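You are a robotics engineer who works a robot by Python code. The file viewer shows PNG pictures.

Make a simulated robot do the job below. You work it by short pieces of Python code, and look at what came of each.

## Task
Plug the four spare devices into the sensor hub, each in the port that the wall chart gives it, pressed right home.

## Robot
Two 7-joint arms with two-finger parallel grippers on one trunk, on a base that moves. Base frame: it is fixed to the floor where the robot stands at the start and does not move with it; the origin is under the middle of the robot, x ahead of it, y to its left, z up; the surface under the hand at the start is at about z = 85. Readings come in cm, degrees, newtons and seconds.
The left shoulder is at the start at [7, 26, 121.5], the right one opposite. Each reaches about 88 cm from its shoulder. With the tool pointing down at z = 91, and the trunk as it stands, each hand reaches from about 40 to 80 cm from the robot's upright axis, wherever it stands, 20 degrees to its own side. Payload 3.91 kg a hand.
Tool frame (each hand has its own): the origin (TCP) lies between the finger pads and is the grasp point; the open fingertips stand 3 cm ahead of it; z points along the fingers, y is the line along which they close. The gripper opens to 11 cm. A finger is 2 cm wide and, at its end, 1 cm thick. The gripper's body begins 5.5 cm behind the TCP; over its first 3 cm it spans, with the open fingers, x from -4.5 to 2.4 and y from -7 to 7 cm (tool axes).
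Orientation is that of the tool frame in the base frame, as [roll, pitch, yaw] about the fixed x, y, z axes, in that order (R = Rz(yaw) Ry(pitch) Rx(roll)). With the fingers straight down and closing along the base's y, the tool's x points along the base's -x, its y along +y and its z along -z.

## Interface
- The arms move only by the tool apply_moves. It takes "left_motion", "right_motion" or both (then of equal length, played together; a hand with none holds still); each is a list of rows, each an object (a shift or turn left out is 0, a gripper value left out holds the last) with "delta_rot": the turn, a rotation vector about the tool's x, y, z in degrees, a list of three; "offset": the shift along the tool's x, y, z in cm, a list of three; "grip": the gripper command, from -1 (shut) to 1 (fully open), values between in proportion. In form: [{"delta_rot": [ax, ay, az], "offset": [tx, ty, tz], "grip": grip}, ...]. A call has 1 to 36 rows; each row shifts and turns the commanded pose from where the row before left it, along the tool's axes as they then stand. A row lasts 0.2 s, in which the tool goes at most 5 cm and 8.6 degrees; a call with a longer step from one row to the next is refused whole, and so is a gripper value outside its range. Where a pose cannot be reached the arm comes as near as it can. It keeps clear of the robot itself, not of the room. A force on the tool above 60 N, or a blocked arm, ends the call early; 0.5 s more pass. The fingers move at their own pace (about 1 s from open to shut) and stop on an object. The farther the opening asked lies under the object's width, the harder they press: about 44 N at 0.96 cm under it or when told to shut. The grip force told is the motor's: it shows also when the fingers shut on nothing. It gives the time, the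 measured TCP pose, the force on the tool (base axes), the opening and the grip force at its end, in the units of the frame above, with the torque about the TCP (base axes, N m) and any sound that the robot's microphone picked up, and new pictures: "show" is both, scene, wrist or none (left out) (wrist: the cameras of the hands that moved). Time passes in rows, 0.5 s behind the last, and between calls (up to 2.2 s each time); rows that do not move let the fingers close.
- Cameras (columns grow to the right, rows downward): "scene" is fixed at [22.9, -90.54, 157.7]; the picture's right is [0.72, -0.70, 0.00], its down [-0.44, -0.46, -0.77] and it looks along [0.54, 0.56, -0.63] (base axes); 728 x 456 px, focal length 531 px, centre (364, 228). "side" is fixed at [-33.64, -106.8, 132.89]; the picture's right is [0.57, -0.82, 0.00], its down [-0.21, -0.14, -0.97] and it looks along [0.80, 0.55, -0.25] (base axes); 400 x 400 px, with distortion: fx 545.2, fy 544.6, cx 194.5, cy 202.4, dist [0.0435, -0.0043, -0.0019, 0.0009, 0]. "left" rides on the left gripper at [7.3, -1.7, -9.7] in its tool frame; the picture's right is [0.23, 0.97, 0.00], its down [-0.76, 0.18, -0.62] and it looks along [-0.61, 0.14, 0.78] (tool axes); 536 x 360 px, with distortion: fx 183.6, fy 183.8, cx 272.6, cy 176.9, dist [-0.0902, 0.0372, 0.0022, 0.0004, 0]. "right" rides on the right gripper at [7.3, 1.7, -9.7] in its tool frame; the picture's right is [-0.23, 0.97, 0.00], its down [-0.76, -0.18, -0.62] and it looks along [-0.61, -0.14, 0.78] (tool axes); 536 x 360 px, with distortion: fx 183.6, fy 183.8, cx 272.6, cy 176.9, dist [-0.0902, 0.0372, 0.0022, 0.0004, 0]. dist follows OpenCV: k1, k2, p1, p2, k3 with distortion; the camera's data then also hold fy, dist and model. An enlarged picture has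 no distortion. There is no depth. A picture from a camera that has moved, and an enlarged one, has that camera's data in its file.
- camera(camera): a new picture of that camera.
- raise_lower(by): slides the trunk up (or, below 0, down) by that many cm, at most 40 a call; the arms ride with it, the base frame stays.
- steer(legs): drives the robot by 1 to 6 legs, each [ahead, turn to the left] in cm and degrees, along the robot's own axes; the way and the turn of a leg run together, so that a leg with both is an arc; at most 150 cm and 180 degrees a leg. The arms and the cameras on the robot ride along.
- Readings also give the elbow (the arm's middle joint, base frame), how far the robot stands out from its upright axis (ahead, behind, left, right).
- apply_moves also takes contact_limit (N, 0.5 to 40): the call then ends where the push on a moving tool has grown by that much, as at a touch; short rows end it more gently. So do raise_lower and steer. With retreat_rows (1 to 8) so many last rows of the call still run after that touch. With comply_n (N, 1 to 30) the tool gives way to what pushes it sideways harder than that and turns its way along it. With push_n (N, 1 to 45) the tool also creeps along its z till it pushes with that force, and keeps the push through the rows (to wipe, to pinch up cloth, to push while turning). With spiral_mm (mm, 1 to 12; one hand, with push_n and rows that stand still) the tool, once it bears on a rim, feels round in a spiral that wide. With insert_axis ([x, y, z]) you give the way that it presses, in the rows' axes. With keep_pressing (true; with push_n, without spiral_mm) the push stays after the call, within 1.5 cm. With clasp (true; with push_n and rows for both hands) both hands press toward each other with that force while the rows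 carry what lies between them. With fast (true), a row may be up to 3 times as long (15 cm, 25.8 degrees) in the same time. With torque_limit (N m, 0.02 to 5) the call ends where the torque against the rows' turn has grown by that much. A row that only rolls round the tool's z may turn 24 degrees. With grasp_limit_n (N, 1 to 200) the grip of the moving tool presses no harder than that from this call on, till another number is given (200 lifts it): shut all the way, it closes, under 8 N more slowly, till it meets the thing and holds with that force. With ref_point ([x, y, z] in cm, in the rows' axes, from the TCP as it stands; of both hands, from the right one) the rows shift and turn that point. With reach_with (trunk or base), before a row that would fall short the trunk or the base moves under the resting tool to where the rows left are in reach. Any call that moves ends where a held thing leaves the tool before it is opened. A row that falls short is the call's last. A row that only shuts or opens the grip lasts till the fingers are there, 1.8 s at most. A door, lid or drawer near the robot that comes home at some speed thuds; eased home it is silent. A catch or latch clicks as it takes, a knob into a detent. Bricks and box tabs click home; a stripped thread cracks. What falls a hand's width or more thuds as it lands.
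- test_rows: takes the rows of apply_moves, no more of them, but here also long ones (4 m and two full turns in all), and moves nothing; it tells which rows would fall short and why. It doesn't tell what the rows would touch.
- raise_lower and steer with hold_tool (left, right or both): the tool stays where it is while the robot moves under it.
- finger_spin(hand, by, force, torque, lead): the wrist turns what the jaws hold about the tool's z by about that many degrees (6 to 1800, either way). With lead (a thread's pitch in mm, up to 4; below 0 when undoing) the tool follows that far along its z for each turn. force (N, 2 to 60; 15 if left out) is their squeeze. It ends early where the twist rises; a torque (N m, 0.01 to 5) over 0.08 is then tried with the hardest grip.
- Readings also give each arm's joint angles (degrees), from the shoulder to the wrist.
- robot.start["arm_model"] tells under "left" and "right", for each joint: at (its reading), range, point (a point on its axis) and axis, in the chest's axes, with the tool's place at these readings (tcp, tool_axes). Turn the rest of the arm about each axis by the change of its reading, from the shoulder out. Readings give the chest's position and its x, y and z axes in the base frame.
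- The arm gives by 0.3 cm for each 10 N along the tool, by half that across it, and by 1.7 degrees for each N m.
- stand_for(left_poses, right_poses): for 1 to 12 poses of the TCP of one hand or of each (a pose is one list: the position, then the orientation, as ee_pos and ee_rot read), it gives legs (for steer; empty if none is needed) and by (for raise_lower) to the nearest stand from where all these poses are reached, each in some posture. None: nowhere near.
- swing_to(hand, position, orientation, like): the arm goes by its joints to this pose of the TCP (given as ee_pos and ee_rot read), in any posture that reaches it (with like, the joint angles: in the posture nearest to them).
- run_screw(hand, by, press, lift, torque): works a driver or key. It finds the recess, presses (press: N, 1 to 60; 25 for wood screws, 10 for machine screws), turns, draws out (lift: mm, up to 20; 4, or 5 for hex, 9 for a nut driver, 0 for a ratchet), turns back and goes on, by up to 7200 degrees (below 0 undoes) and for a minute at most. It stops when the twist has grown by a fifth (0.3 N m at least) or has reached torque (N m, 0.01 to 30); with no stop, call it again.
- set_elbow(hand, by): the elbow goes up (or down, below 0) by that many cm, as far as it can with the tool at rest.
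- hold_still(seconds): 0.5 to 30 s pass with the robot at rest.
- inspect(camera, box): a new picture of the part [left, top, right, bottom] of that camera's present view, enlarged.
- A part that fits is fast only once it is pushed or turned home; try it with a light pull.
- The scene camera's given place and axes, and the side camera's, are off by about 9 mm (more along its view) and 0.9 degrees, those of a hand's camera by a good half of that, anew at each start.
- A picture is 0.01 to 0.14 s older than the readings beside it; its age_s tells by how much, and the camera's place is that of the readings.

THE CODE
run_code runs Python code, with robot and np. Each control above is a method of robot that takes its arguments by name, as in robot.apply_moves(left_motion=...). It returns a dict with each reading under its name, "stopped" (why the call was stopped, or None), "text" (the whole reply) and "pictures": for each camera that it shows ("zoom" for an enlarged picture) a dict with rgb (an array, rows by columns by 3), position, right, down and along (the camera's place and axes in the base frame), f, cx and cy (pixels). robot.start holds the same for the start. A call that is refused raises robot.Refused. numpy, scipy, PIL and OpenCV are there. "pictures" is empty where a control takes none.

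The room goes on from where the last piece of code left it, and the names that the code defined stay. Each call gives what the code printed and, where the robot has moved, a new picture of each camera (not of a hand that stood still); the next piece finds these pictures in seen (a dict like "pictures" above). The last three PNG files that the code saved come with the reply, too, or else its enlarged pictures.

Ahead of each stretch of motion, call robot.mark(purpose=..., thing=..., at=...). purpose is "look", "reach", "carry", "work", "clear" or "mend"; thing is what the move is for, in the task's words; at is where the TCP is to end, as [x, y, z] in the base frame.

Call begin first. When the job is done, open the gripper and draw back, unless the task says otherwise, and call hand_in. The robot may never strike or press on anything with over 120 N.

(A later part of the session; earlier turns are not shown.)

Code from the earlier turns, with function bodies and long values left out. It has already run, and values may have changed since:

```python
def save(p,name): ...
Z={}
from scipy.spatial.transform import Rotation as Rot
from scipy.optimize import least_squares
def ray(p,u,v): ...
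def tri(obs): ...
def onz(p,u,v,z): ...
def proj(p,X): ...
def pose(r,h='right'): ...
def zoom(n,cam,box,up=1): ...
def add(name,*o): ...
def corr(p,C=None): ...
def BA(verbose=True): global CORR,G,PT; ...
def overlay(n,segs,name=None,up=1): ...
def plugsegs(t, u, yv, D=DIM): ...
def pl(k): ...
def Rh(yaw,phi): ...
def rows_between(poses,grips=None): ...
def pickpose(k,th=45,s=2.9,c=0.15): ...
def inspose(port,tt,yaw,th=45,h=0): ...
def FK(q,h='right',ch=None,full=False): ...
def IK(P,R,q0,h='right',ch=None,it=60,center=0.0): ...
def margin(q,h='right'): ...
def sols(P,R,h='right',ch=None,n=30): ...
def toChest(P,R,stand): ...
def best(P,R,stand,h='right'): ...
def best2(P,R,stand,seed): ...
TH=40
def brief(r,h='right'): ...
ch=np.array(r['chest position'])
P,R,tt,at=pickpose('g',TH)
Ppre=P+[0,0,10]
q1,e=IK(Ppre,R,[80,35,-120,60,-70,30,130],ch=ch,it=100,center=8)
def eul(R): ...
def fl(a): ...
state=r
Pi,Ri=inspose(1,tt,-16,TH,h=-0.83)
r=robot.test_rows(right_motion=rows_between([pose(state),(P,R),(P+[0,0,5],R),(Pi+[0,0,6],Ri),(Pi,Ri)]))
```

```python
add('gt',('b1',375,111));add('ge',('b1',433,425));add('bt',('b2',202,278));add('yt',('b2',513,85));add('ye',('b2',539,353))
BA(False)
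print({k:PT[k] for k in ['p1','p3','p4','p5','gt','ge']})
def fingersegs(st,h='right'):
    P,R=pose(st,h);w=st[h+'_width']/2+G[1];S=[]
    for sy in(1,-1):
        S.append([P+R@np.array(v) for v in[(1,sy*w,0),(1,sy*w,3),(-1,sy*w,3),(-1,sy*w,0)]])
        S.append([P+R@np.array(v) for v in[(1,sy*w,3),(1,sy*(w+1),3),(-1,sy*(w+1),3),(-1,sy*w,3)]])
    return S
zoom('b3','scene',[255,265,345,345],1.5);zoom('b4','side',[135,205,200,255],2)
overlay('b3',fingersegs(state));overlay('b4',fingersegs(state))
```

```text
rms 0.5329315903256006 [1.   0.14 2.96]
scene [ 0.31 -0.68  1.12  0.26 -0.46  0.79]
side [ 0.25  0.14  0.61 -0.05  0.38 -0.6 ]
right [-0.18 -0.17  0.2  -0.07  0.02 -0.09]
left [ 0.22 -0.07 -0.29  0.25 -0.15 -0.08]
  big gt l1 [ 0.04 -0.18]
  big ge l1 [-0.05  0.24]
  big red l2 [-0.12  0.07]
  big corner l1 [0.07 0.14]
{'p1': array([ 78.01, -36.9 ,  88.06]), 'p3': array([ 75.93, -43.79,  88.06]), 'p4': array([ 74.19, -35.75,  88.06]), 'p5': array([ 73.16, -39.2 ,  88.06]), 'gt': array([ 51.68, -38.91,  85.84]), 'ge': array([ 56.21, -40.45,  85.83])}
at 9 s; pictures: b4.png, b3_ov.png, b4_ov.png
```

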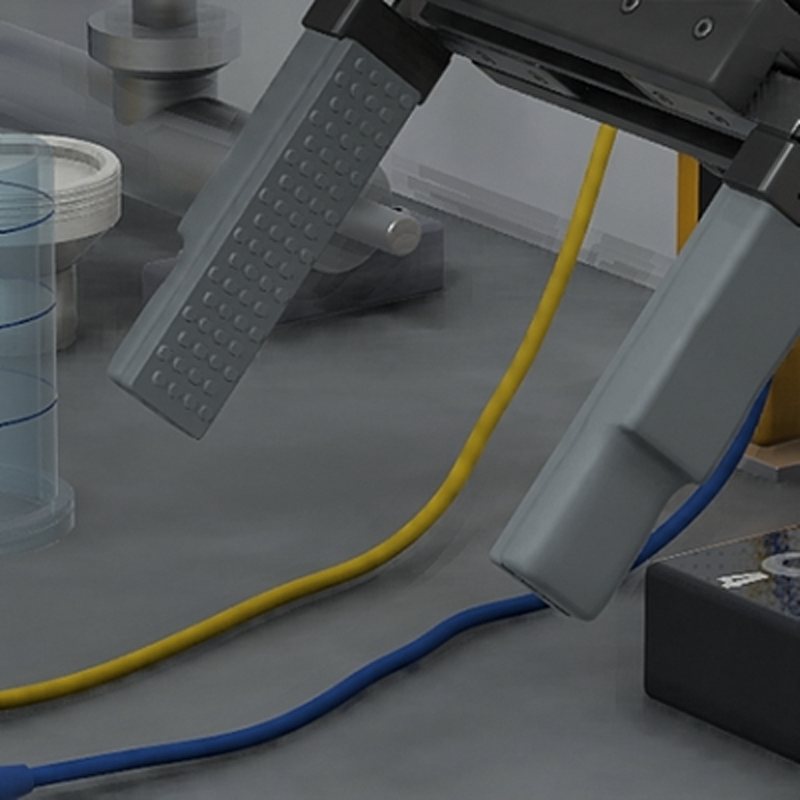

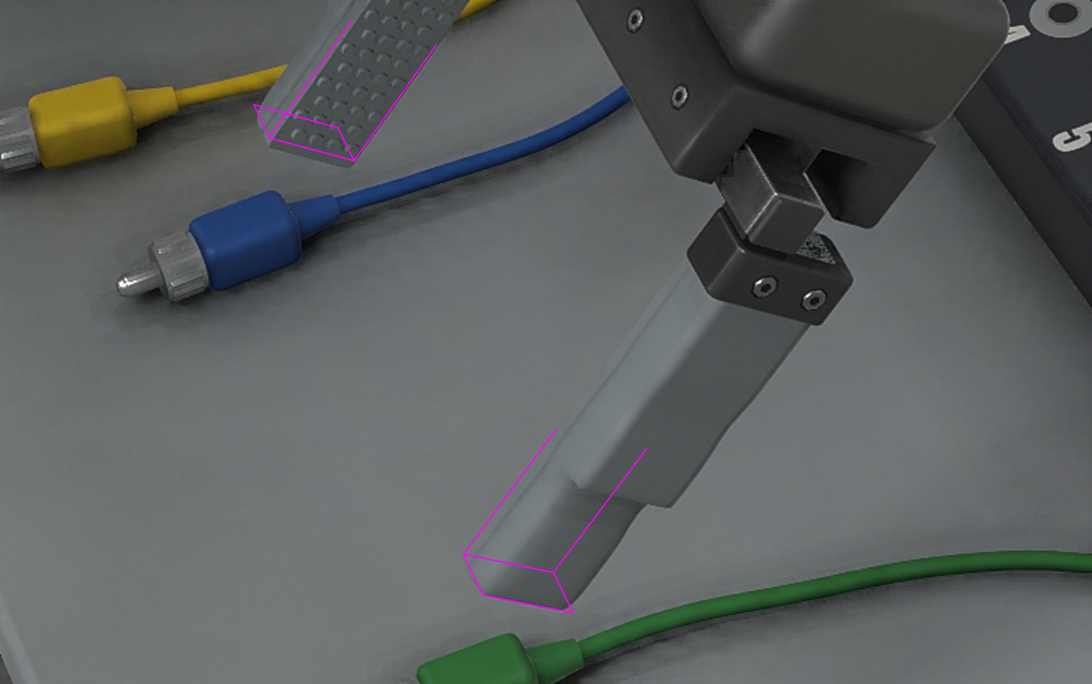

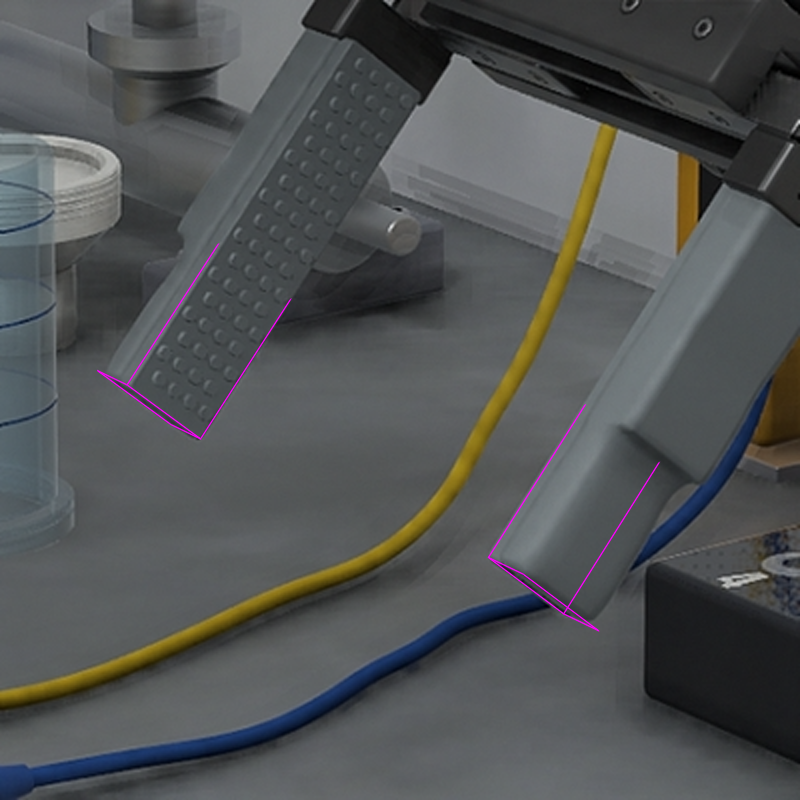

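```python
from scipy.special import comb
def ease(s): return s*s*(3-2*s)
def path(P0,R0,ctrl,R1,vmax=3.0,wmax=7.5,nmin=3,rot=(0,1),grip=None,gspan=(0,1)):
    # Bezier through control points ctrl (last = goal), smooth start and end
    C=np.array([P0]+list(ctrl));m=len(C)-1
    rv=Rot.from_matrix(R0.T@R1).as_rotvec()
    ts=np.linspace(0,1,400);B=sum(np.outer(comb(m,i)*ts**i*(1-ts)**(m-i),C[i]) for i in range(m+1))
    sr=np.clip((ts-rot[0])/(rot[1]-rot[0]),0,1)
    if rot!=(0,1): sr=0.5*sr+0.5*ease(sr)
    cost=np.hypot(np.linalg.norm(np.diff(B,axis=0),axis=1)/vmax,np.diff(sr)*np.degrees(np.linalg.norm(rv))/wmax)
    cum=np.r_[0,np.cumsum(cost)];T=cum[-1]
    ramp=2.0
    n=max(nmin,int(np.ceil(T+ramp)))
    v=np.minimum(1,np.minimum((np.arange(n)+.7)/(ramp+.7),(n-np.arange(n)-.5)/(ramp+.7)))
    a=np.r_[0,np.cumsum(v)]/v.sum()*T
    tt_=np.interp(a,cum,ts)
    poses=[(np.array([np.interp(t,ts,B[:,j]) for j in range(3)]),R0@Rot.from_rotvec(rv*np.interp(t,ts,sr)).as_matrix()) for t in tt_]
    grips=None
    if grip is not None:
        g0,g1=grip;grips=[g0+(g1-g0)*np.clip((i/n-gspan[0])/(gspan[1]-gspan[0]),0,1) for i in range(n+1)]
    return rows_between(poses,grips),poses
def gw(w): return 2*w/11.04-1
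def go(rows,**kw):
    global state
    r=robot.apply_moves(right_motion=rows,**kw);state=r;brief(r);return r
TZ=85.05
P,R,tt,at=pickpose('g',TH,s=2.9,c=0.15)
print(P,tt,at)
rows,ps=path(*pose(state),[P+[0,0,0.8]],R,vmax=2.2,grip=(1,gw(4)),gspan=(0,0.7))
print(len(rows),robot.test_rows(right_motion=rows)['text'])
go(rows)
zoom('c1','right',[215,110,335,200],1.5);zoom('c2','scene',[255,310,335,370],1.5);zoom('c3','side',[140,245,200,300],2)
for n in('c1','c2','c3'): overlay(n,fingersegs(state)+plugsegs(*pl('g')))
```

```text
[ 55.53 -40.22  88.14] [ 1.63 -0.    4.37] [ 0.77 -0.    0.64]
7 every row is in reach
t 10.6 stopped None | pos [55.47, -40.26, 88.8] rot [-179.7, -40.1, 161.4] F [0.7, -0.8, -0.1] T [0.02, 0.02, 0.01] w 4.03 ff 0.1 q [80.9, 38.2, -130.7, 71.5, -70.0, 38.3, 136.7] chest [16.22, -0.01, 133.65]
   > right joints allow a turn about the tool's z of: [40.0, -310.0]
at 11 s; pictures: scene, right, side, c1_ov.png, c2_ov.png, c3_ov.png
```

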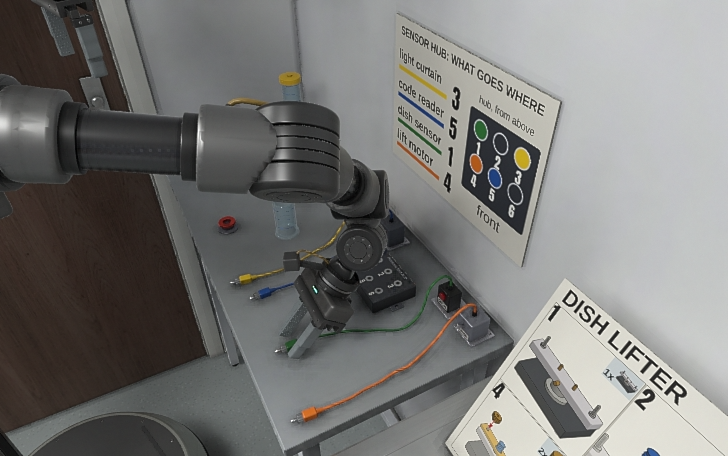

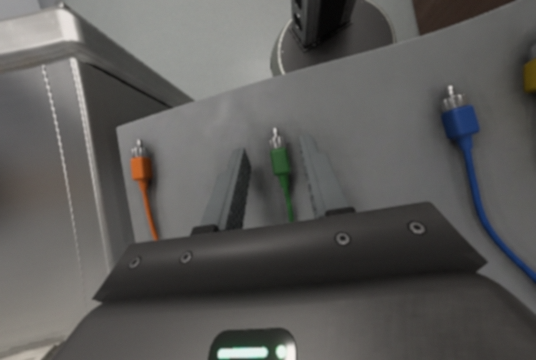

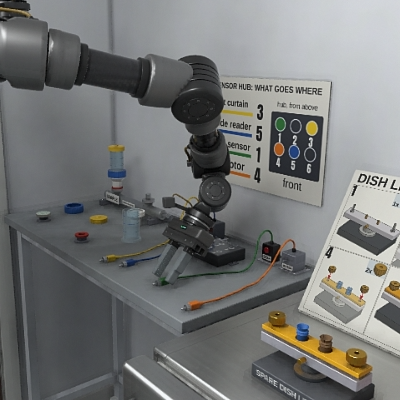

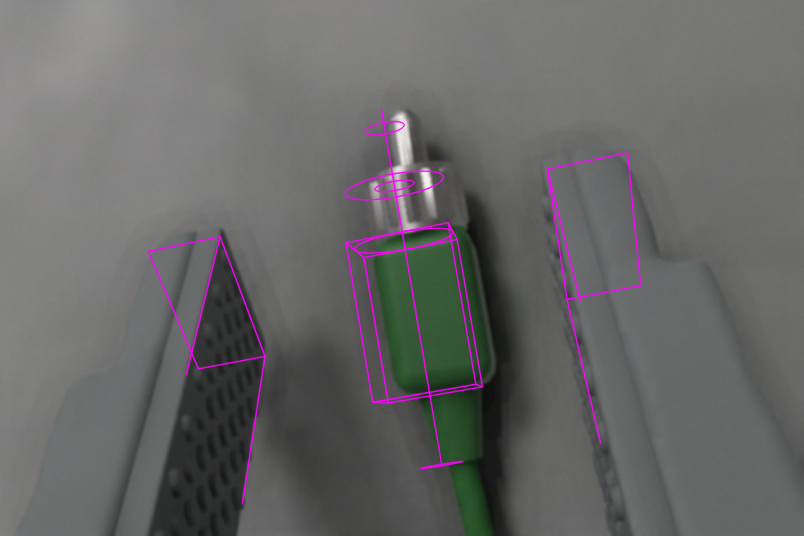

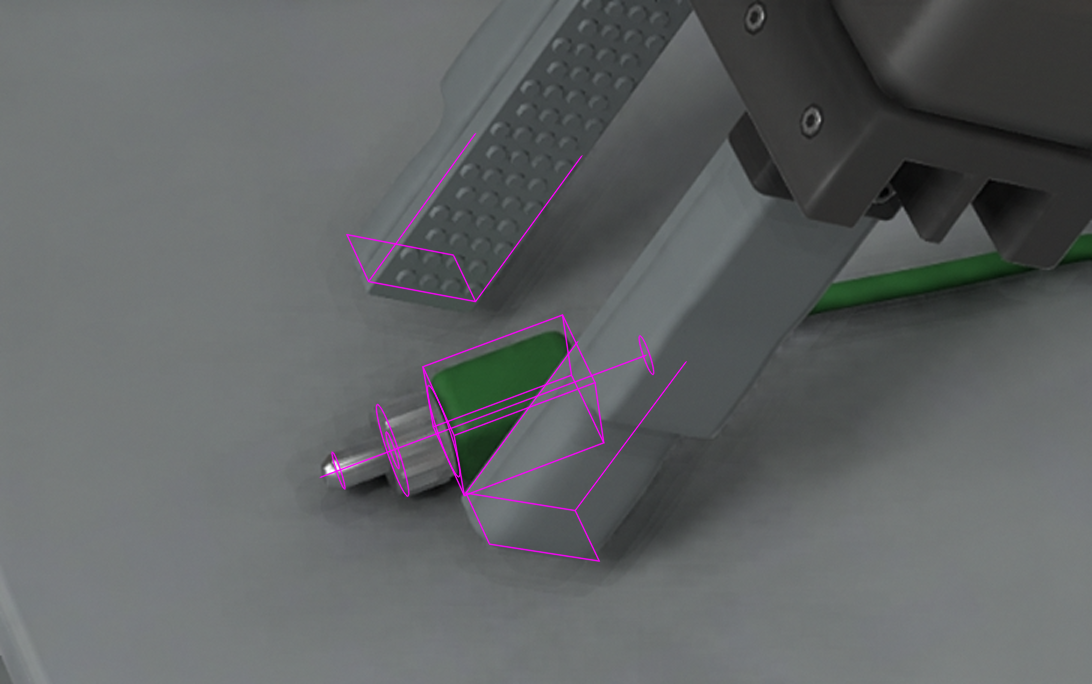

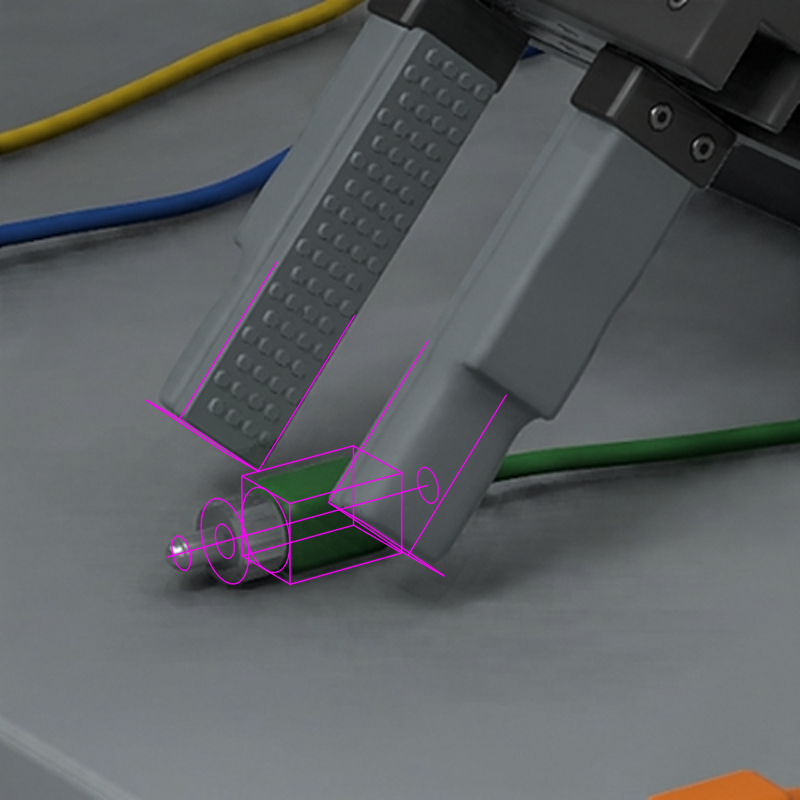

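```python
Pc,Rc=pose(state)
d=Rc[:,1]*0.25+np.array([0,0,-0.58])
o=Rc.T@d
rows=[{'offset':fl(o/2),'grip':gw(3.2)},{'offset':fl(o/2),'grip':gw(2.4)},{'grip':-1},{}]
go(rows,contact_limit=6)
zoom('d1','right',[215,110,335,200],1.5);zoom('d2','scene',[255,310,335,370],1.5);zoom('d3','side',[140,245,200,300],2)
```

```text
t 12.2 stopped None | pos [55.38, -40.12, 88.19] rot [-179.7, -40.1, 161.4] F [0.4, -0.7, 0.0] T [0.03, 0.01, -0.01] w 1.28 ff 44.2 q [80.1, 37.4, -130.8, 70.2, -69.7, 38.6, 136.4] chest [16.22, -0.01, 133.65]
   > right joints allow a turn about the tool's z of: [40.0, -310.0]
at 12 s; pictures: scene, right, side, d1.png, d2.png, d3.png
```

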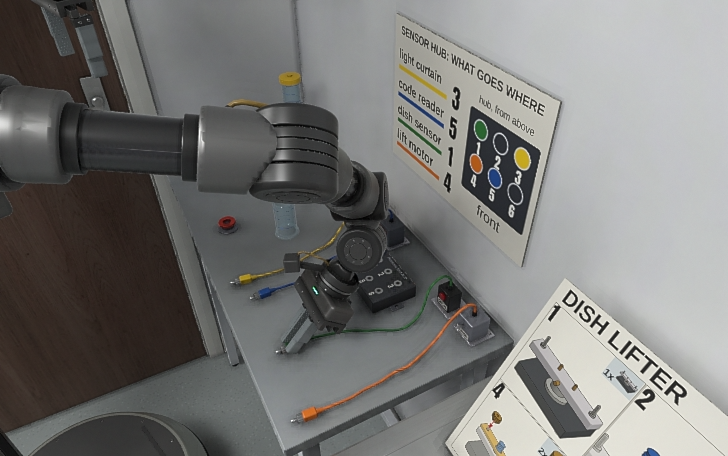

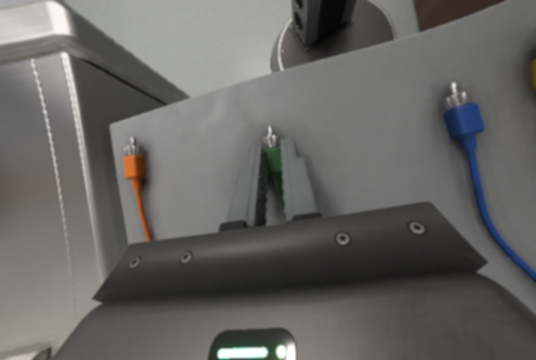

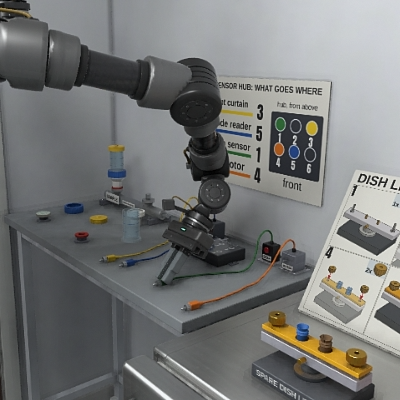

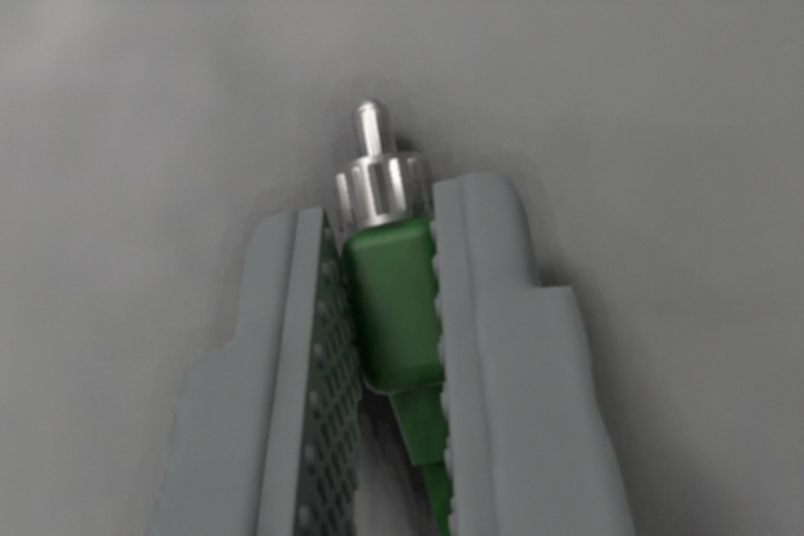

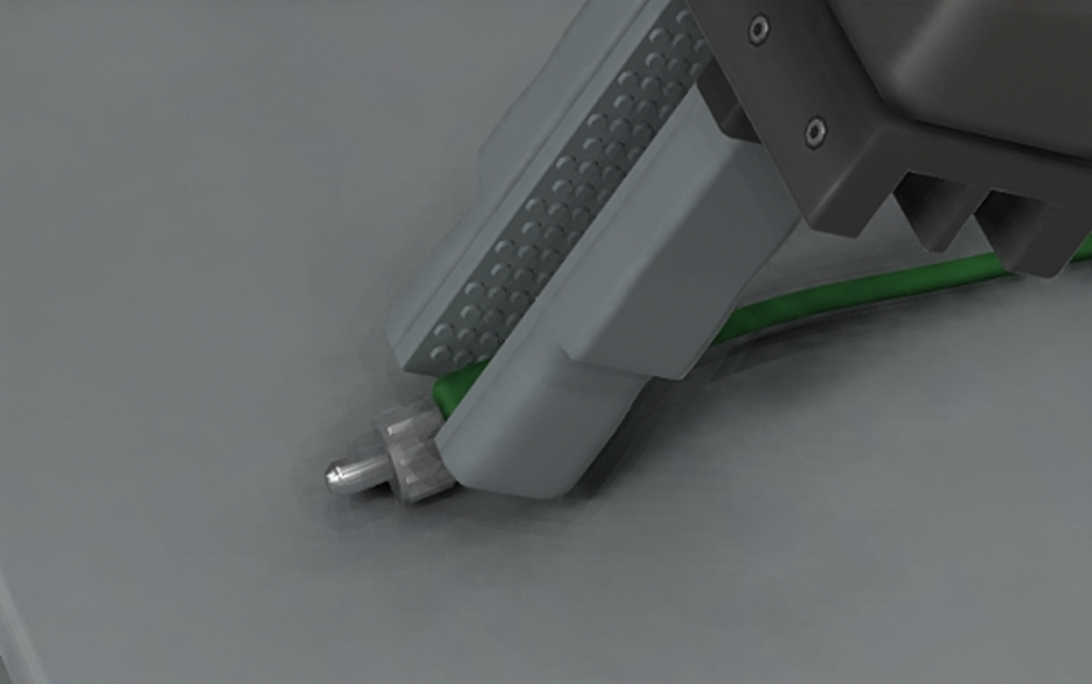

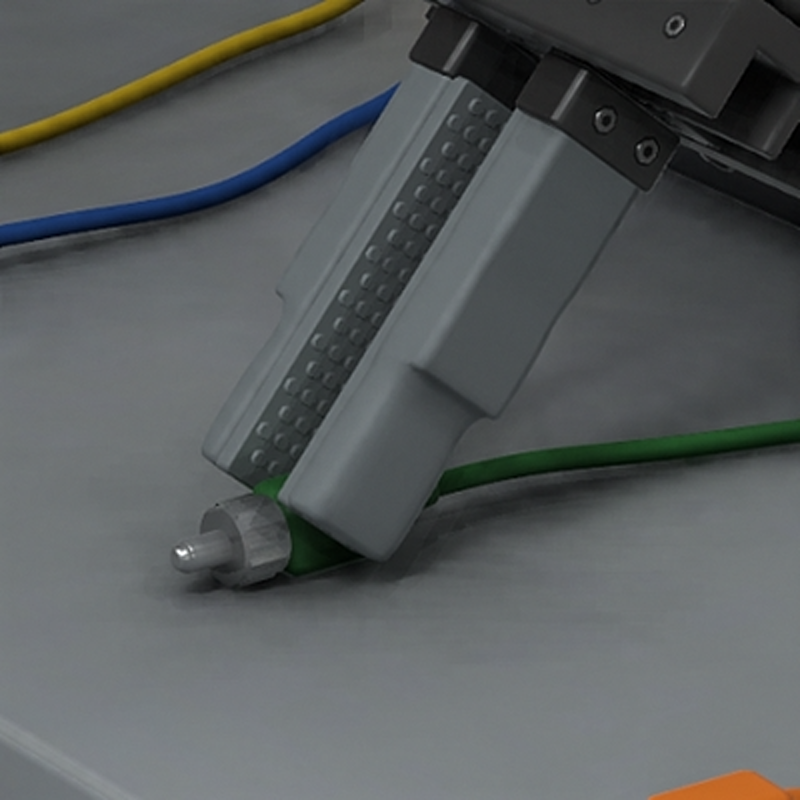

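```python
def toolpt(n,u,v,y=0.0):
    p=corr(Z[n]);P,R=pose(Z[n]['state']);o,d=ray(p,u,v);o=R.T@(o-P);d=R.T@d
    return o+d*(y-o[1])/d[1]
def tooltri(obs):
    X,e=tri([(corr(Z[n]),u,v) for n,u,v in obs]);P,R=pose(Z[obs[0][0]]['state']);return R.T@(X-P),X,e
print(tooltri([('d1',371,116),('d2',343,477),('d3',187,557)]))
print(toolpt('d2',343,477),toolpt('d3',187,557))
Pc,Rc=pose(state)
print('axis in tool',Rc.T@(-pl('g')[1]))
tt=tooltri([('d1',371,116),('d2',343,477),('d3',187,557)])[0];tt[1]=0
def carry_rows(port,tt,ctrl_tip,yaw=-16,h=2.8,rot=(0.05,0.7),vmax=2.6,wmax=7.0):
    Pc,Rc=pose(state);Pi,Ri=inspose(port,tt,yaw,TH,h=h)
    rows,ps=path(Pc,Rc,[Pc+ctrl_tip[0]]+[Pi+np.array(c,float) for c in ctrl_tip[1:]]+[Pi],Ri,vmax=vmax,wmax=wmax,rot=rot)
    return rows,ps
rows,ps=carry_rows(1,tt,[[0,0,14],[-2,0,14],[11,-3,8]])
for p,R_ in ps: print((p+R_@tt).round(1),(p-19*R_[:,2]).round(1))
print(len(rows),robot.test_rows(right_motion=rows)['text'])
```

```text
(array([1.32, 0.01, 4.36]), array([ 51.75, -38.92,  85.7 ]), [0.06, 0.05, 0.06])
[1.29 0.   4.43] [1.3  0.   4.31]
axis in tool [0.76 0.01 0.64]
[ 51.7 -38.9  85.7] [ 67.  -43.9 102.7]
[ 51.8 -38.9  86.4] [ 67.  -43.9 103.4]
[ 51.9 -38.9  88. ] [ 67.2 -43.9 105. ]
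[ 52.7 -38.8  90.1] [ 67.  -43.5 107.9]
[ 53.7 -38.7  91.7] [ 66.8 -43.  110.6]
[ 55.  -38.6  93. ] [ 66.5 -42.4 113. ]
[ 56.4 -38.6  94.1] [ 66.2 -41.8 115.1]
[ 58.  -38.5  95.1] [ 65.9 -41.1 116.9]
[ 59.6 -38.4  95.8] [ 65.5 -40.4 118.4]
[ 61.3 -38.4  96.5] [ 65.1 -39.7 119.6]
[ 63.1 -38.3  97.1] [ 64.7 -39.  120.5]
[ 64.9 -38.3  97.6] [ 64.3 -38.3 121. ]
[ 66.8 -38.3  98.1] [ 64.  -37.6 121.3]
[ 68.7 -38.3  98.4] [ 63.7 -37.  121.2]
[ 70.6 -38.4  98.7] [ 63.4 -36.3 120.9]
[ 72.5 -38.4  99. ] [ 63.3 -35.7 120.3]
[ 74.5 -38.4  99.1] [ 63.2 -35.2 119.3]
[ 76.4 -38.4  99.1] [ 63.3 -34.7 118.1]
[ 78.4 -38.5  98.9] [ 63.5 -34.2 116.5]
[ 80.3 -38.5  98.4] [ 63.9 -33.8 114.4]
[ 81.7 -38.2  96.3] [ 65.3 -33.5 112.3]
[ 81.  -37.8  93.9] [ 64.6 -33.1 109.9]
[ 79.5 -37.3  92.1] [ 63.1 -32.6 108.1]
[ 78.4 -37.   91.1] [ 62.  -32.3 107.2]
[ 78.  -36.9  90.9] [ 61.6 -32.2 106.9]
24 every row is in reach
at 12 s; pictures: scene, side
```

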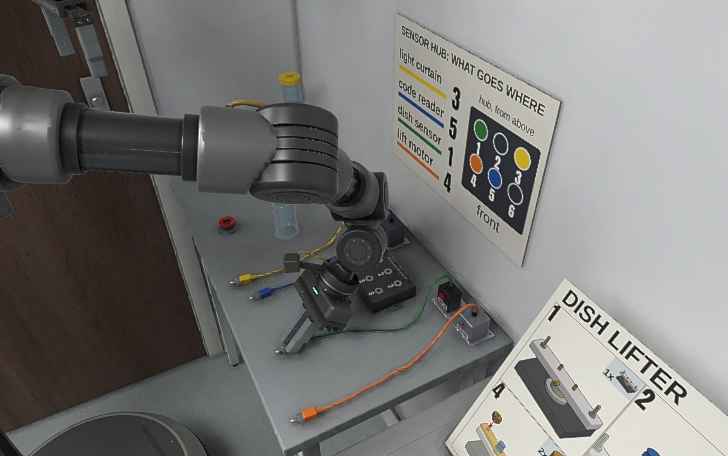

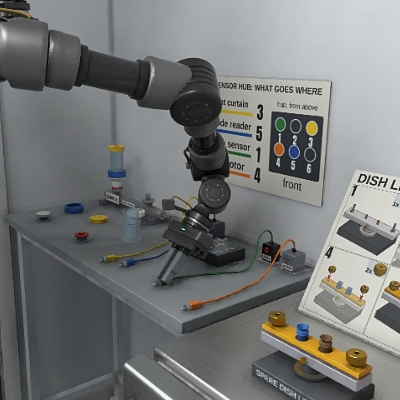

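```python
robot.mark(purpose='carry',thing='plug of the dish sensor (green), to port 1',at=fl(inspose(1,tt,-16,TH,h=0.3)[0]))
go(rows)
def look(tag,port):
    Pc,Rc=pose(state);X=Pc+Rc@tt;M=(X+PT['p%d'%port])/2+[0,0,0.8]
    for c,n,hw,hh,up in [('right',tag+'1',48,32,1.5),('scene',tag+'2',45,35,1.5),('side',tag+'3',33,33,2)]:
        p=dict(robot.camera(camera=c)['pictures'][c]);p['cam']=c
        u,v=proj(corr(p),M);zoom(n,c,[u-hw,v-hh,u+hw,v+hh],up)
        print(n,'tip',proj(corr(Z[n]),X).round(0),[(i,proj(corr(Z[n]),PT['p%d'%i]).round(0).tolist()) for i in range(1,7)])
look('e',1)
```

```text
t 17.3 stopped None | pos [75.84, -36.03, 94.93] rot [179.6, 50.4, 163.5] F [0.2, -0.5, 0.7] T [-0.03, 0.0, 0.0] w 1.28 ff 44.2 q [80.1, 47.5, -120.3, 104.4, -22.9, -60.1, 139.1] chest [16.14, -0.01, 133.27]
   > right joints allow a turn about the tool's z of: [200.0, -330.0]
e1 tip [438. 348.] [(1, [356.0, 50.0]), (2, [21.0, 133.0]), (3, [-297.0, 212.0]), (4, [249.0, -195.0]), (5, [-200.0, -72.0]), (6, [-612.0, 42.0])]
e2 tip [557. 310.] [(1, [554.0, 438.0]), (2, [644.0, 549.0]), (3, [738.0, 666.0]), (4, [374.0, 504.0]), (5, [461.0, 619.0]), (6, [553.0, 739.0])]
e3 tip [403. 368.] [(1, [401.0, 513.0]), (2, [515.0, 558.0]), (3, [635.0, 605.0]), (4, [254.0, 550.0]), (5, [368.0, 597.0]), (6, [487.0, 646.0])]
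at 17 s; pictures: scene, right, side, e1.png, e2.png, e3.png
```

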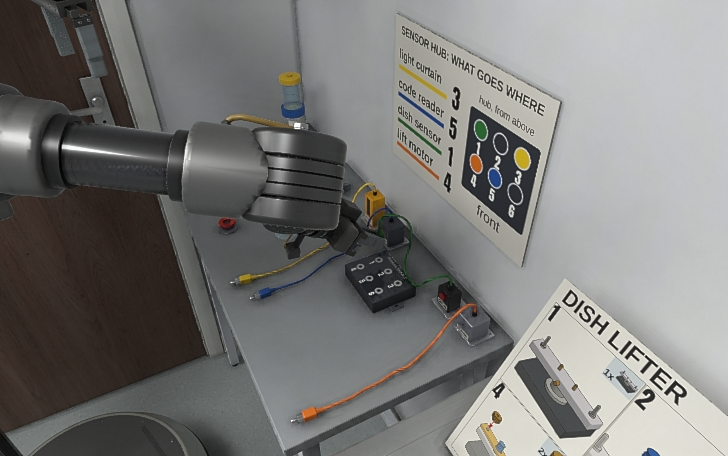

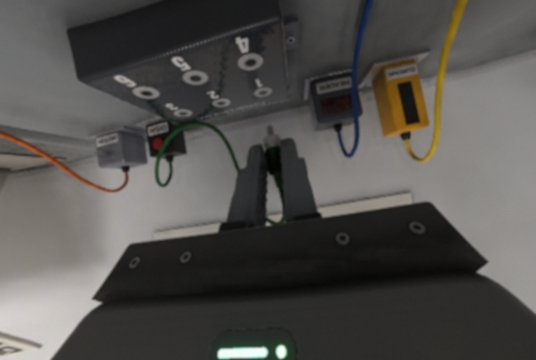

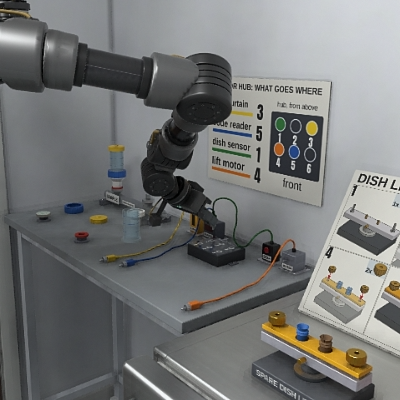

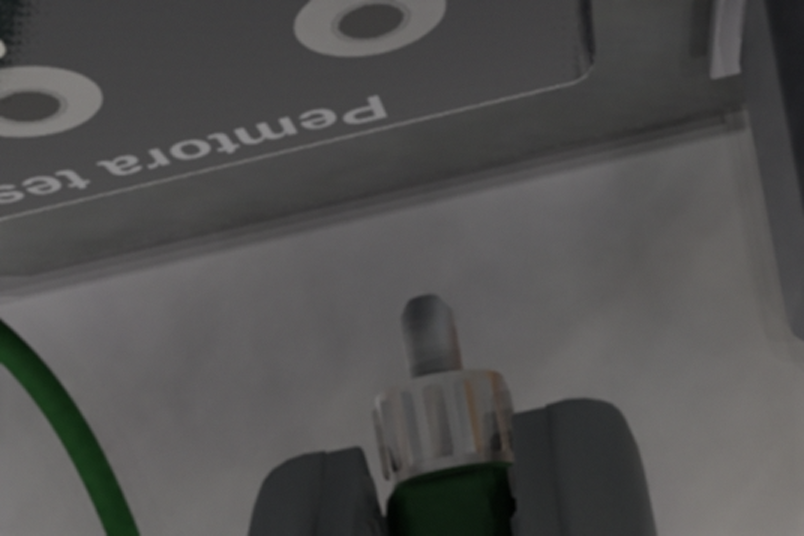

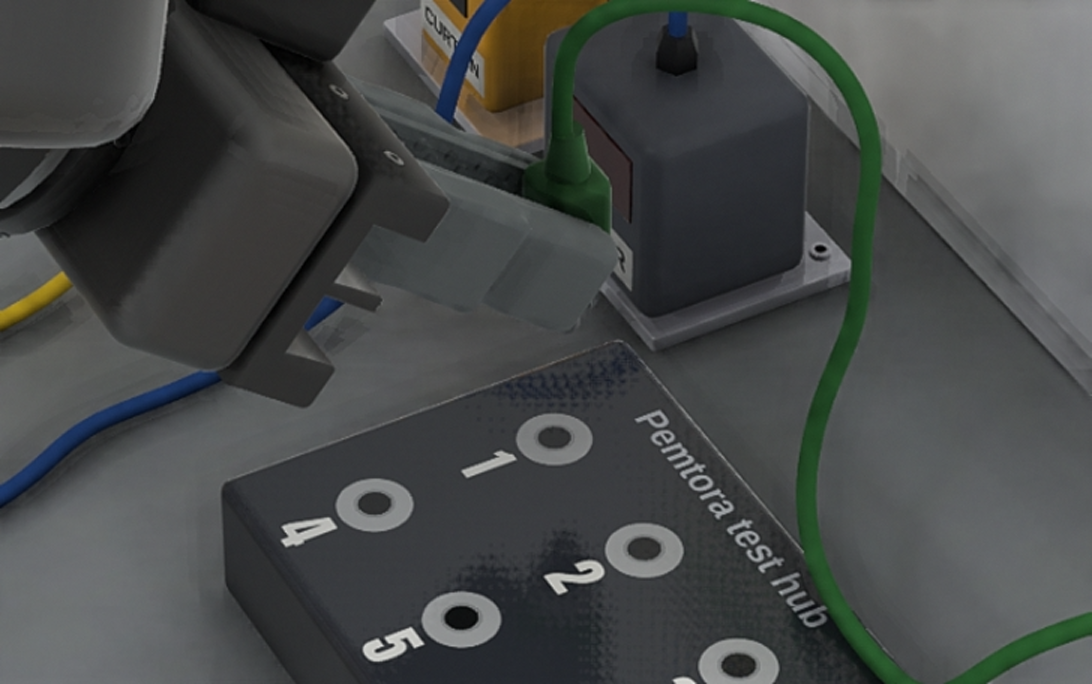

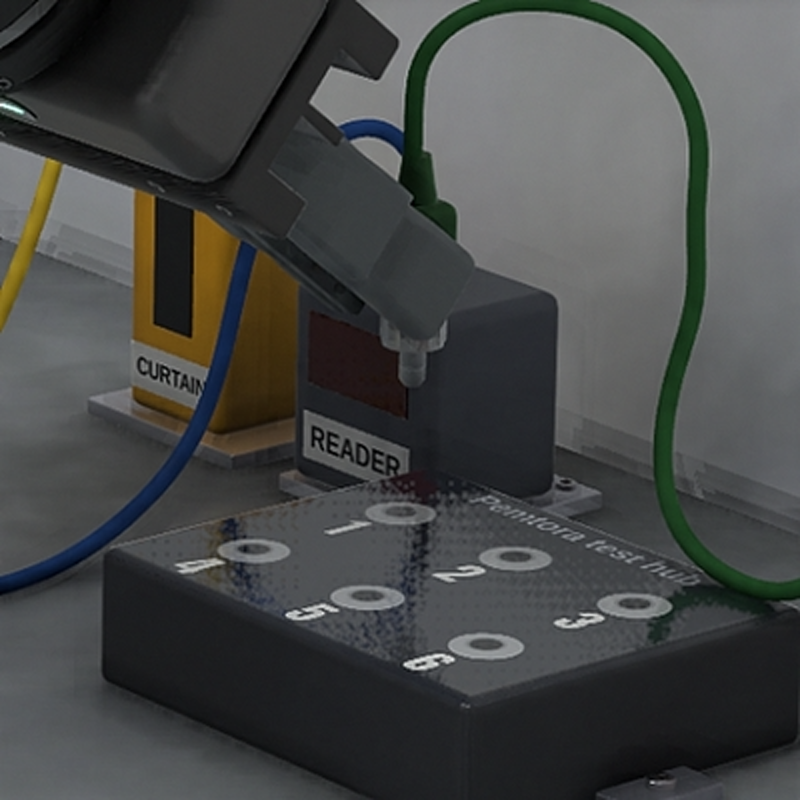

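```python
for n in ['b1','c1','d1','e1']:
    p=Z[n];P_,R_=pose(p['state']);print(n,R_.T@(p['position']-P_),R_.T@p['along'],p['f'],p['cx'],p['cy'])
zoom('e4','right',[120,40,300,160],1.5)
print([(i,proj(corr(Z['e4']),PT['p%d'%i]).round(0).tolist()) for i in range(1,7)])
print(toolpt('d1',371,116),toolpt('e1',428,322), R_.T@(tri([(corr(Z['e1']),428,322),(corr(Z['e3']),412,374)])[0]-P_))
```

```text
b1 [ 7.37  1.56 -9.5 ] [-0.61 -0.14  0.78] 1624.8000000000002 290.35 375.54999999999995
c1 [ 7.39  1.79 -9.58] [-0.61 -0.14  0.78] 1071.6 387.40000000000003 400.15000000000003
d1 [ 7.23  1.85 -9.75] [-0.61 -0.14  0.78] 1071.6 387.40000000000003 400.15000000000003
e1 [ 7.51  1.75 -9.81] [-0.61 -0.14  0.78] 1480.9499999999998 449.04999999999995 713.2
[(1, [632.0, 264.0]), (2, [459.0, 307.0]), (3, [295.0, 348.0]), (4, [576.0, 138.0]), (5, [345.0, 202.0]), (6, [132.0, 260.0])]
[ 1.12 -0.    4.92] [1.74 0.   4.07] [ 1.4  -0.06  4.66]
at 17 s; pictures: e4.png
```

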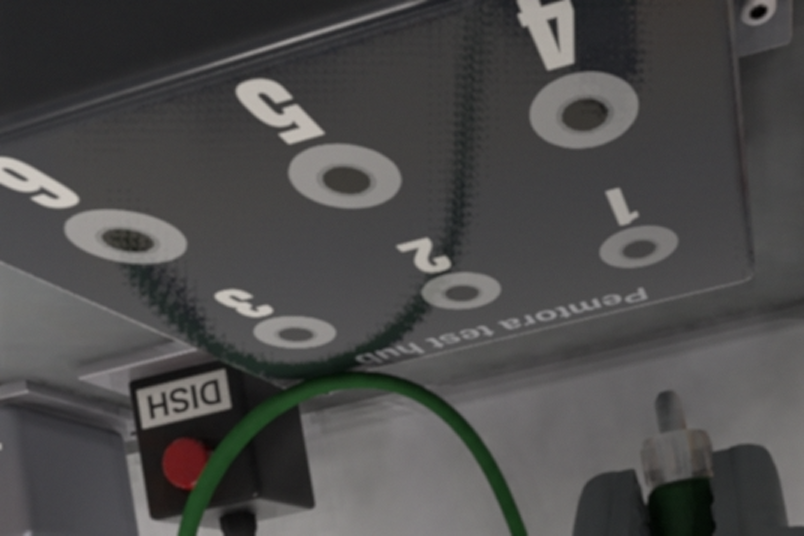

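```python
def pertb(p,c):
    B=np.array([p['right'],p['down'],p['along']]).T
    B2=B@Rot.from_rotvec(np.radians(c[3:])).as_matrix()
    q=dict(p);q['position']=p['position']+B@c[:3];q['right'],q['down'],q['along']=B2.T
    return q
def resect(obs,sp=0.2,sr=0.4):
    def res(c):
        r=[]
        for k,n,u,v in obs:
            p=pertb(corr(Z[n]),c);d=(PT[k]-p['position'])@p['along']
            r.extend((proj(p,PT[k])-[u,v])*d/p['f']/0.02)
        return np.r_[r,c[:3]/sp,c[3:]/sr]
    s=least_squares(res,np.zeros(6));print('resect',s.x,'rms',np.sqrt((s.fun**2).mean()));return s.x
c=resect([('p1','e4',638,247),('p2','e4',461,291),('p3','e4',295,332),('p4','e4',584,112),('p5','e4',346,178),('p6','e4',127,238),('p1','e1',370,20),('p2','e1',29,104)])
cs=resect([('p1','e3',400,513),('p2','e3',515,558),('p3','e3',635,605),('p4','e3',254,551),('p5','e3',367,597),('p6','e3',486,646)],0.1,0.05)
X,e=tri([(pertb(corr(Z['e1']),c),428,322),(pertb(corr(Z['e3']),cs),412,374)])
print(X,e,X-PT['p1'])
Pc,Rc=pose(state);print(Rc.T@(X-Pc))
# axis: collar face centre and strain-relief end
X2,e=tri([(pertb(corr(Z['e3']),cs),415,153),(corr(Z['e2']),562,128)]);print(X2,e,(X2-X))
```

```text
resect [-0.11  0.13  0.29 -0.15 -0.03 -0.25] rms 0.6317647957974203
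resect [-0.    0.    0.01  0.    0.    0.01] rms 0.328303005112522
[ 78.25 -36.96  91.05] [0.0, 0.0] [ 0.24 -0.05  2.99]
[ 1.35 -0.23  4.45]
[ 78.19 -36.93  95.85] [0.02, 0.02] [-0.06  0.02  4.8 ]
at 17 s; pictures: none, as the robot has not moved
```

```python
def line(d,n,grip=None,Rc=None):
    Rc=pose(state)[1] if Rc is None else Rc
    o=Rc.T@np.array(d,float);w=np.diff(ease(np.linspace(0,1,n+1)))
    rows=[{'offset':fl(o*a)} for a in w]
    if grip is not None:
        for r_ in rows: r_['grip']=grip
    return rows
tt=Rc.T@(X-Pc);tt[1]=0
go(line([-0.24,0.05,-2.45],4))
look('f',1)
```

```text
t 18.6 stopped None | pos [75.5, -36.0, 92.39] rot [179.6, 50.4, 163.5] F [-0.5, 0.9, 0.5] T [0.0, 0.0, -0.01] w 1.28 ff 44.4 q [78.1, 45.8, -123.6, 101.9, -15.7, -60.1, 136.0] chest [16.21, 0.12, 133.51]
   > right joints allow a turn about the tool's z of: [190.0, -330.0]
f1 tip [404. 219.] [(1, [380.0, 181.0]), (2, [43.0, 257.0]), (3, [-277.0, 327.0]), (4, [291.0, 25.0]), (5, [-159.0, 133.0]), (6, [-573.0, 232.0])]
f2 tip [546. 368.] [(1, [554.0, 389.0]), (2, [644.0, 500.0]), (3, [738.0, 617.0]), (4, [374.0, 455.0]), (5, [461.0, 570.0]), (6, [553.0, 690.0])]
f3 tip [405. 430.] [(1, [413.0, 452.0]), (2, [527.0, 497.0]), (3, [647.0, 545.0]), (4, [266.0, 490.0]), (5, [380.0, 537.0]), (6, [499.0, 585.0])]
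at 19 s; pictures: scene, right, side, f1.png, f2.png, f3.png
```

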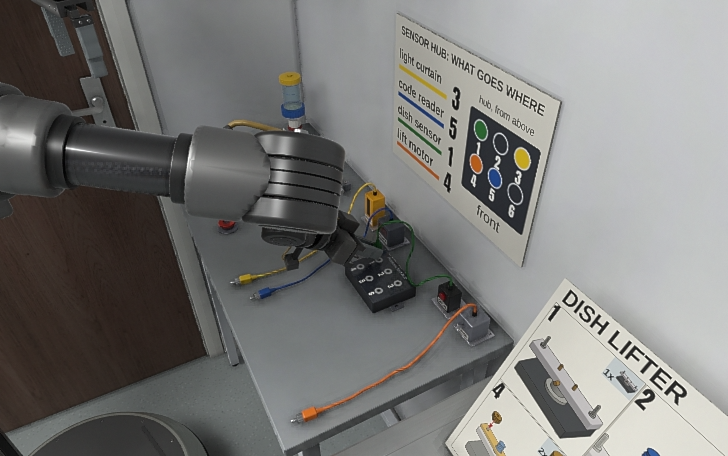

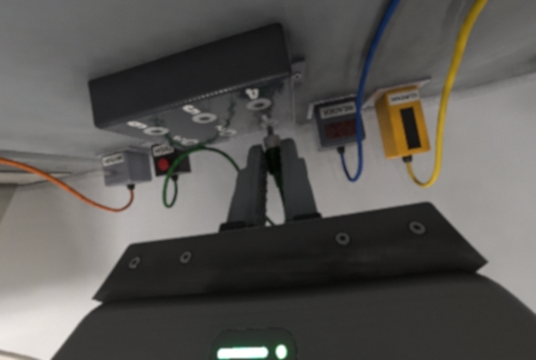

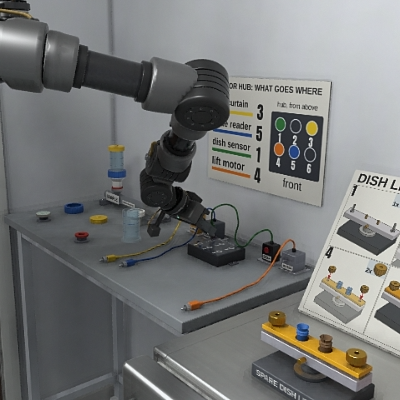

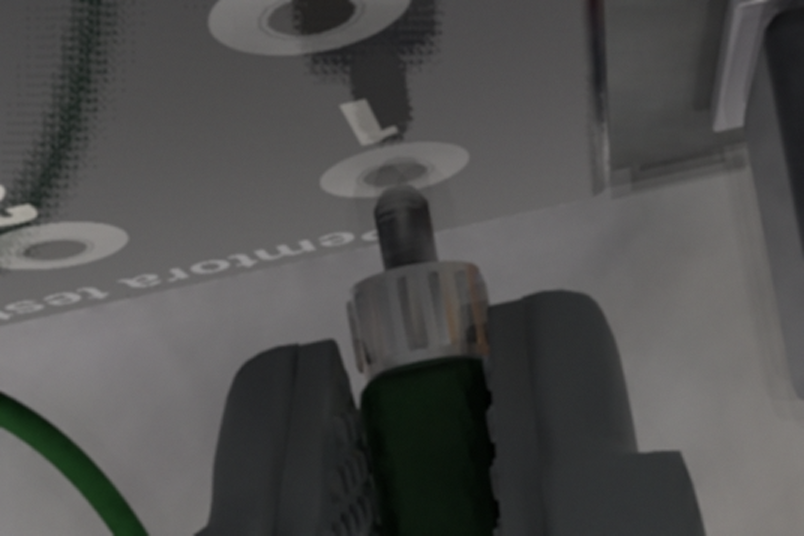

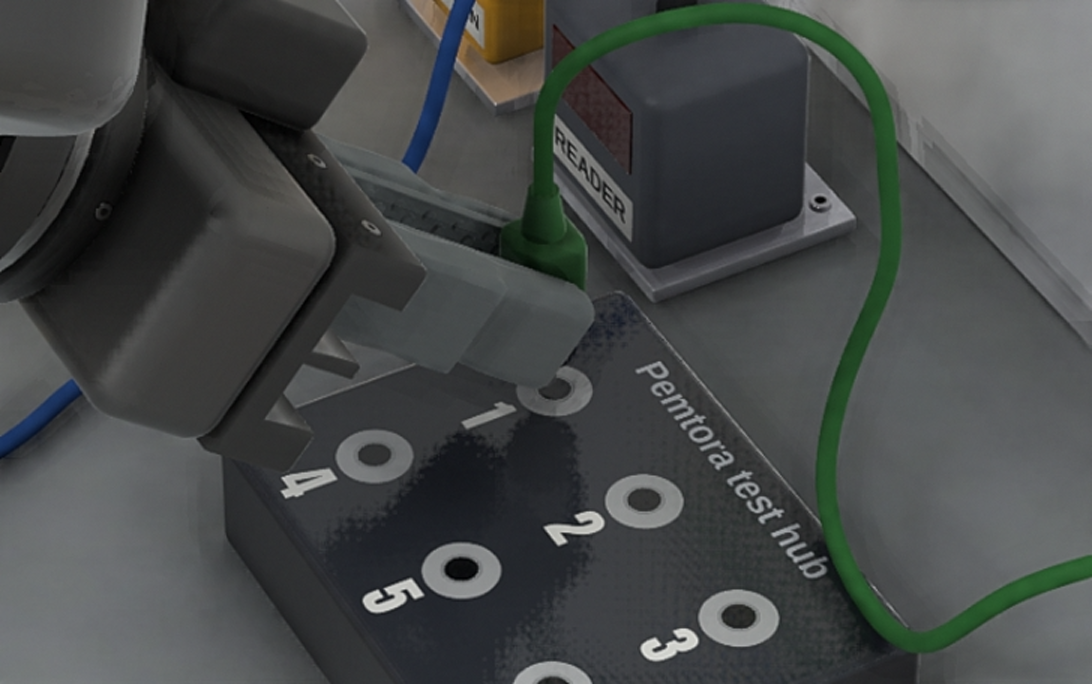

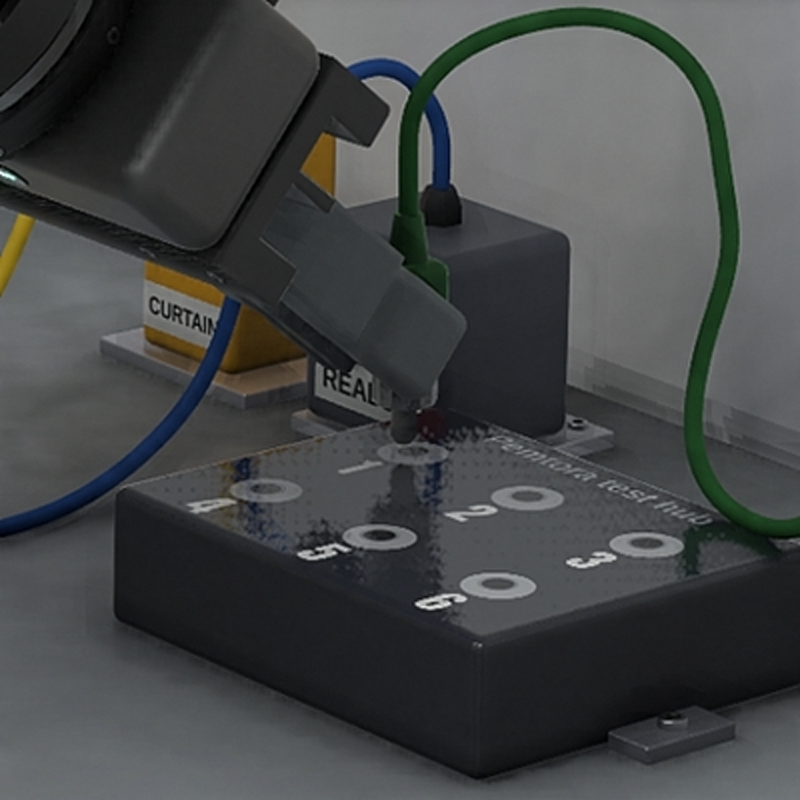

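```python
c=resect([('p1','f1',395,170),('p2','f1',54,247),('p4','f1',310,14)])
X,e=tri([(pertb(corr(Z['f1']),c),402,212),(corr(Z['f3']),404,430)]);d=X-PT['p1'];print(d,e)
robot.mark(purpose='work',thing='plug of the dish sensor (green), pressed home in port 1',at=fl(pose(state)[0]+[-d[0],-d[1],-d[2]-0.83]))
Pstart=pose(state)[0]
rows=line([-d[0],-d[1],-0.1],2)+[{'offset':fl(pose(state)[1].T@np.array([0,0,-0.2]))} for i in range(9)]
r=go(rows,contact_limit=20)
print(pose(state)[0]-Pstart)
look('g',1)
```

```text
resect [-0.13  0.01  0.07 -0.27 -0.05 -0.01] rms 0.3908313732475715
[-0.22  0.1   0.51] [0.02, 0.02]
t 21.2 stopped None | pos [75.67, -36.06, 91.15] rot [179.7, 51.1, 163.4] F [-1.5, 0.7, 12.5] T [-0.11, -0.2, 0.0] w 1.28 ff 43.7 q [75.0, 45.9, -122.0, 99.7, -11.2, -60.0, 131.4] chest [15.84, 0.06, 133.35]
   > right joints allow a turn about the tool's z of: [190.0, -330.0]
   > heard: snap
[ 0.17 -0.06 -1.24]
g1 tip [397. 162.] [(1, [392.0, 237.0]), (2, [48.0, 312.0]), (3, [-277.0, 381.0]), (4, [308.0, 127.0]), (5, [-154.0, 232.0]), (6, [-577.0, 329.0])]
g2 tip [556. 391.] [(1, [554.0, 370.0]), (2, [644.0, 480.0]), (3, [738.0, 598.0]), (4, [374.0, 436.0]), (5, [461.0, 550.0]), (6, [553.0, 670.0])]
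g3 tip [400. 459.] [(1, [401.0, 428.0]), (2, [515.0, 473.0]), (3, [635.0, 520.0]), (4, [254.0, 466.0]), (5, [368.0, 512.0]), (6, [487.0, 561.0])]
at 21 s; pictures: scene, right, side, g1.png, g2.png, g3.png
```

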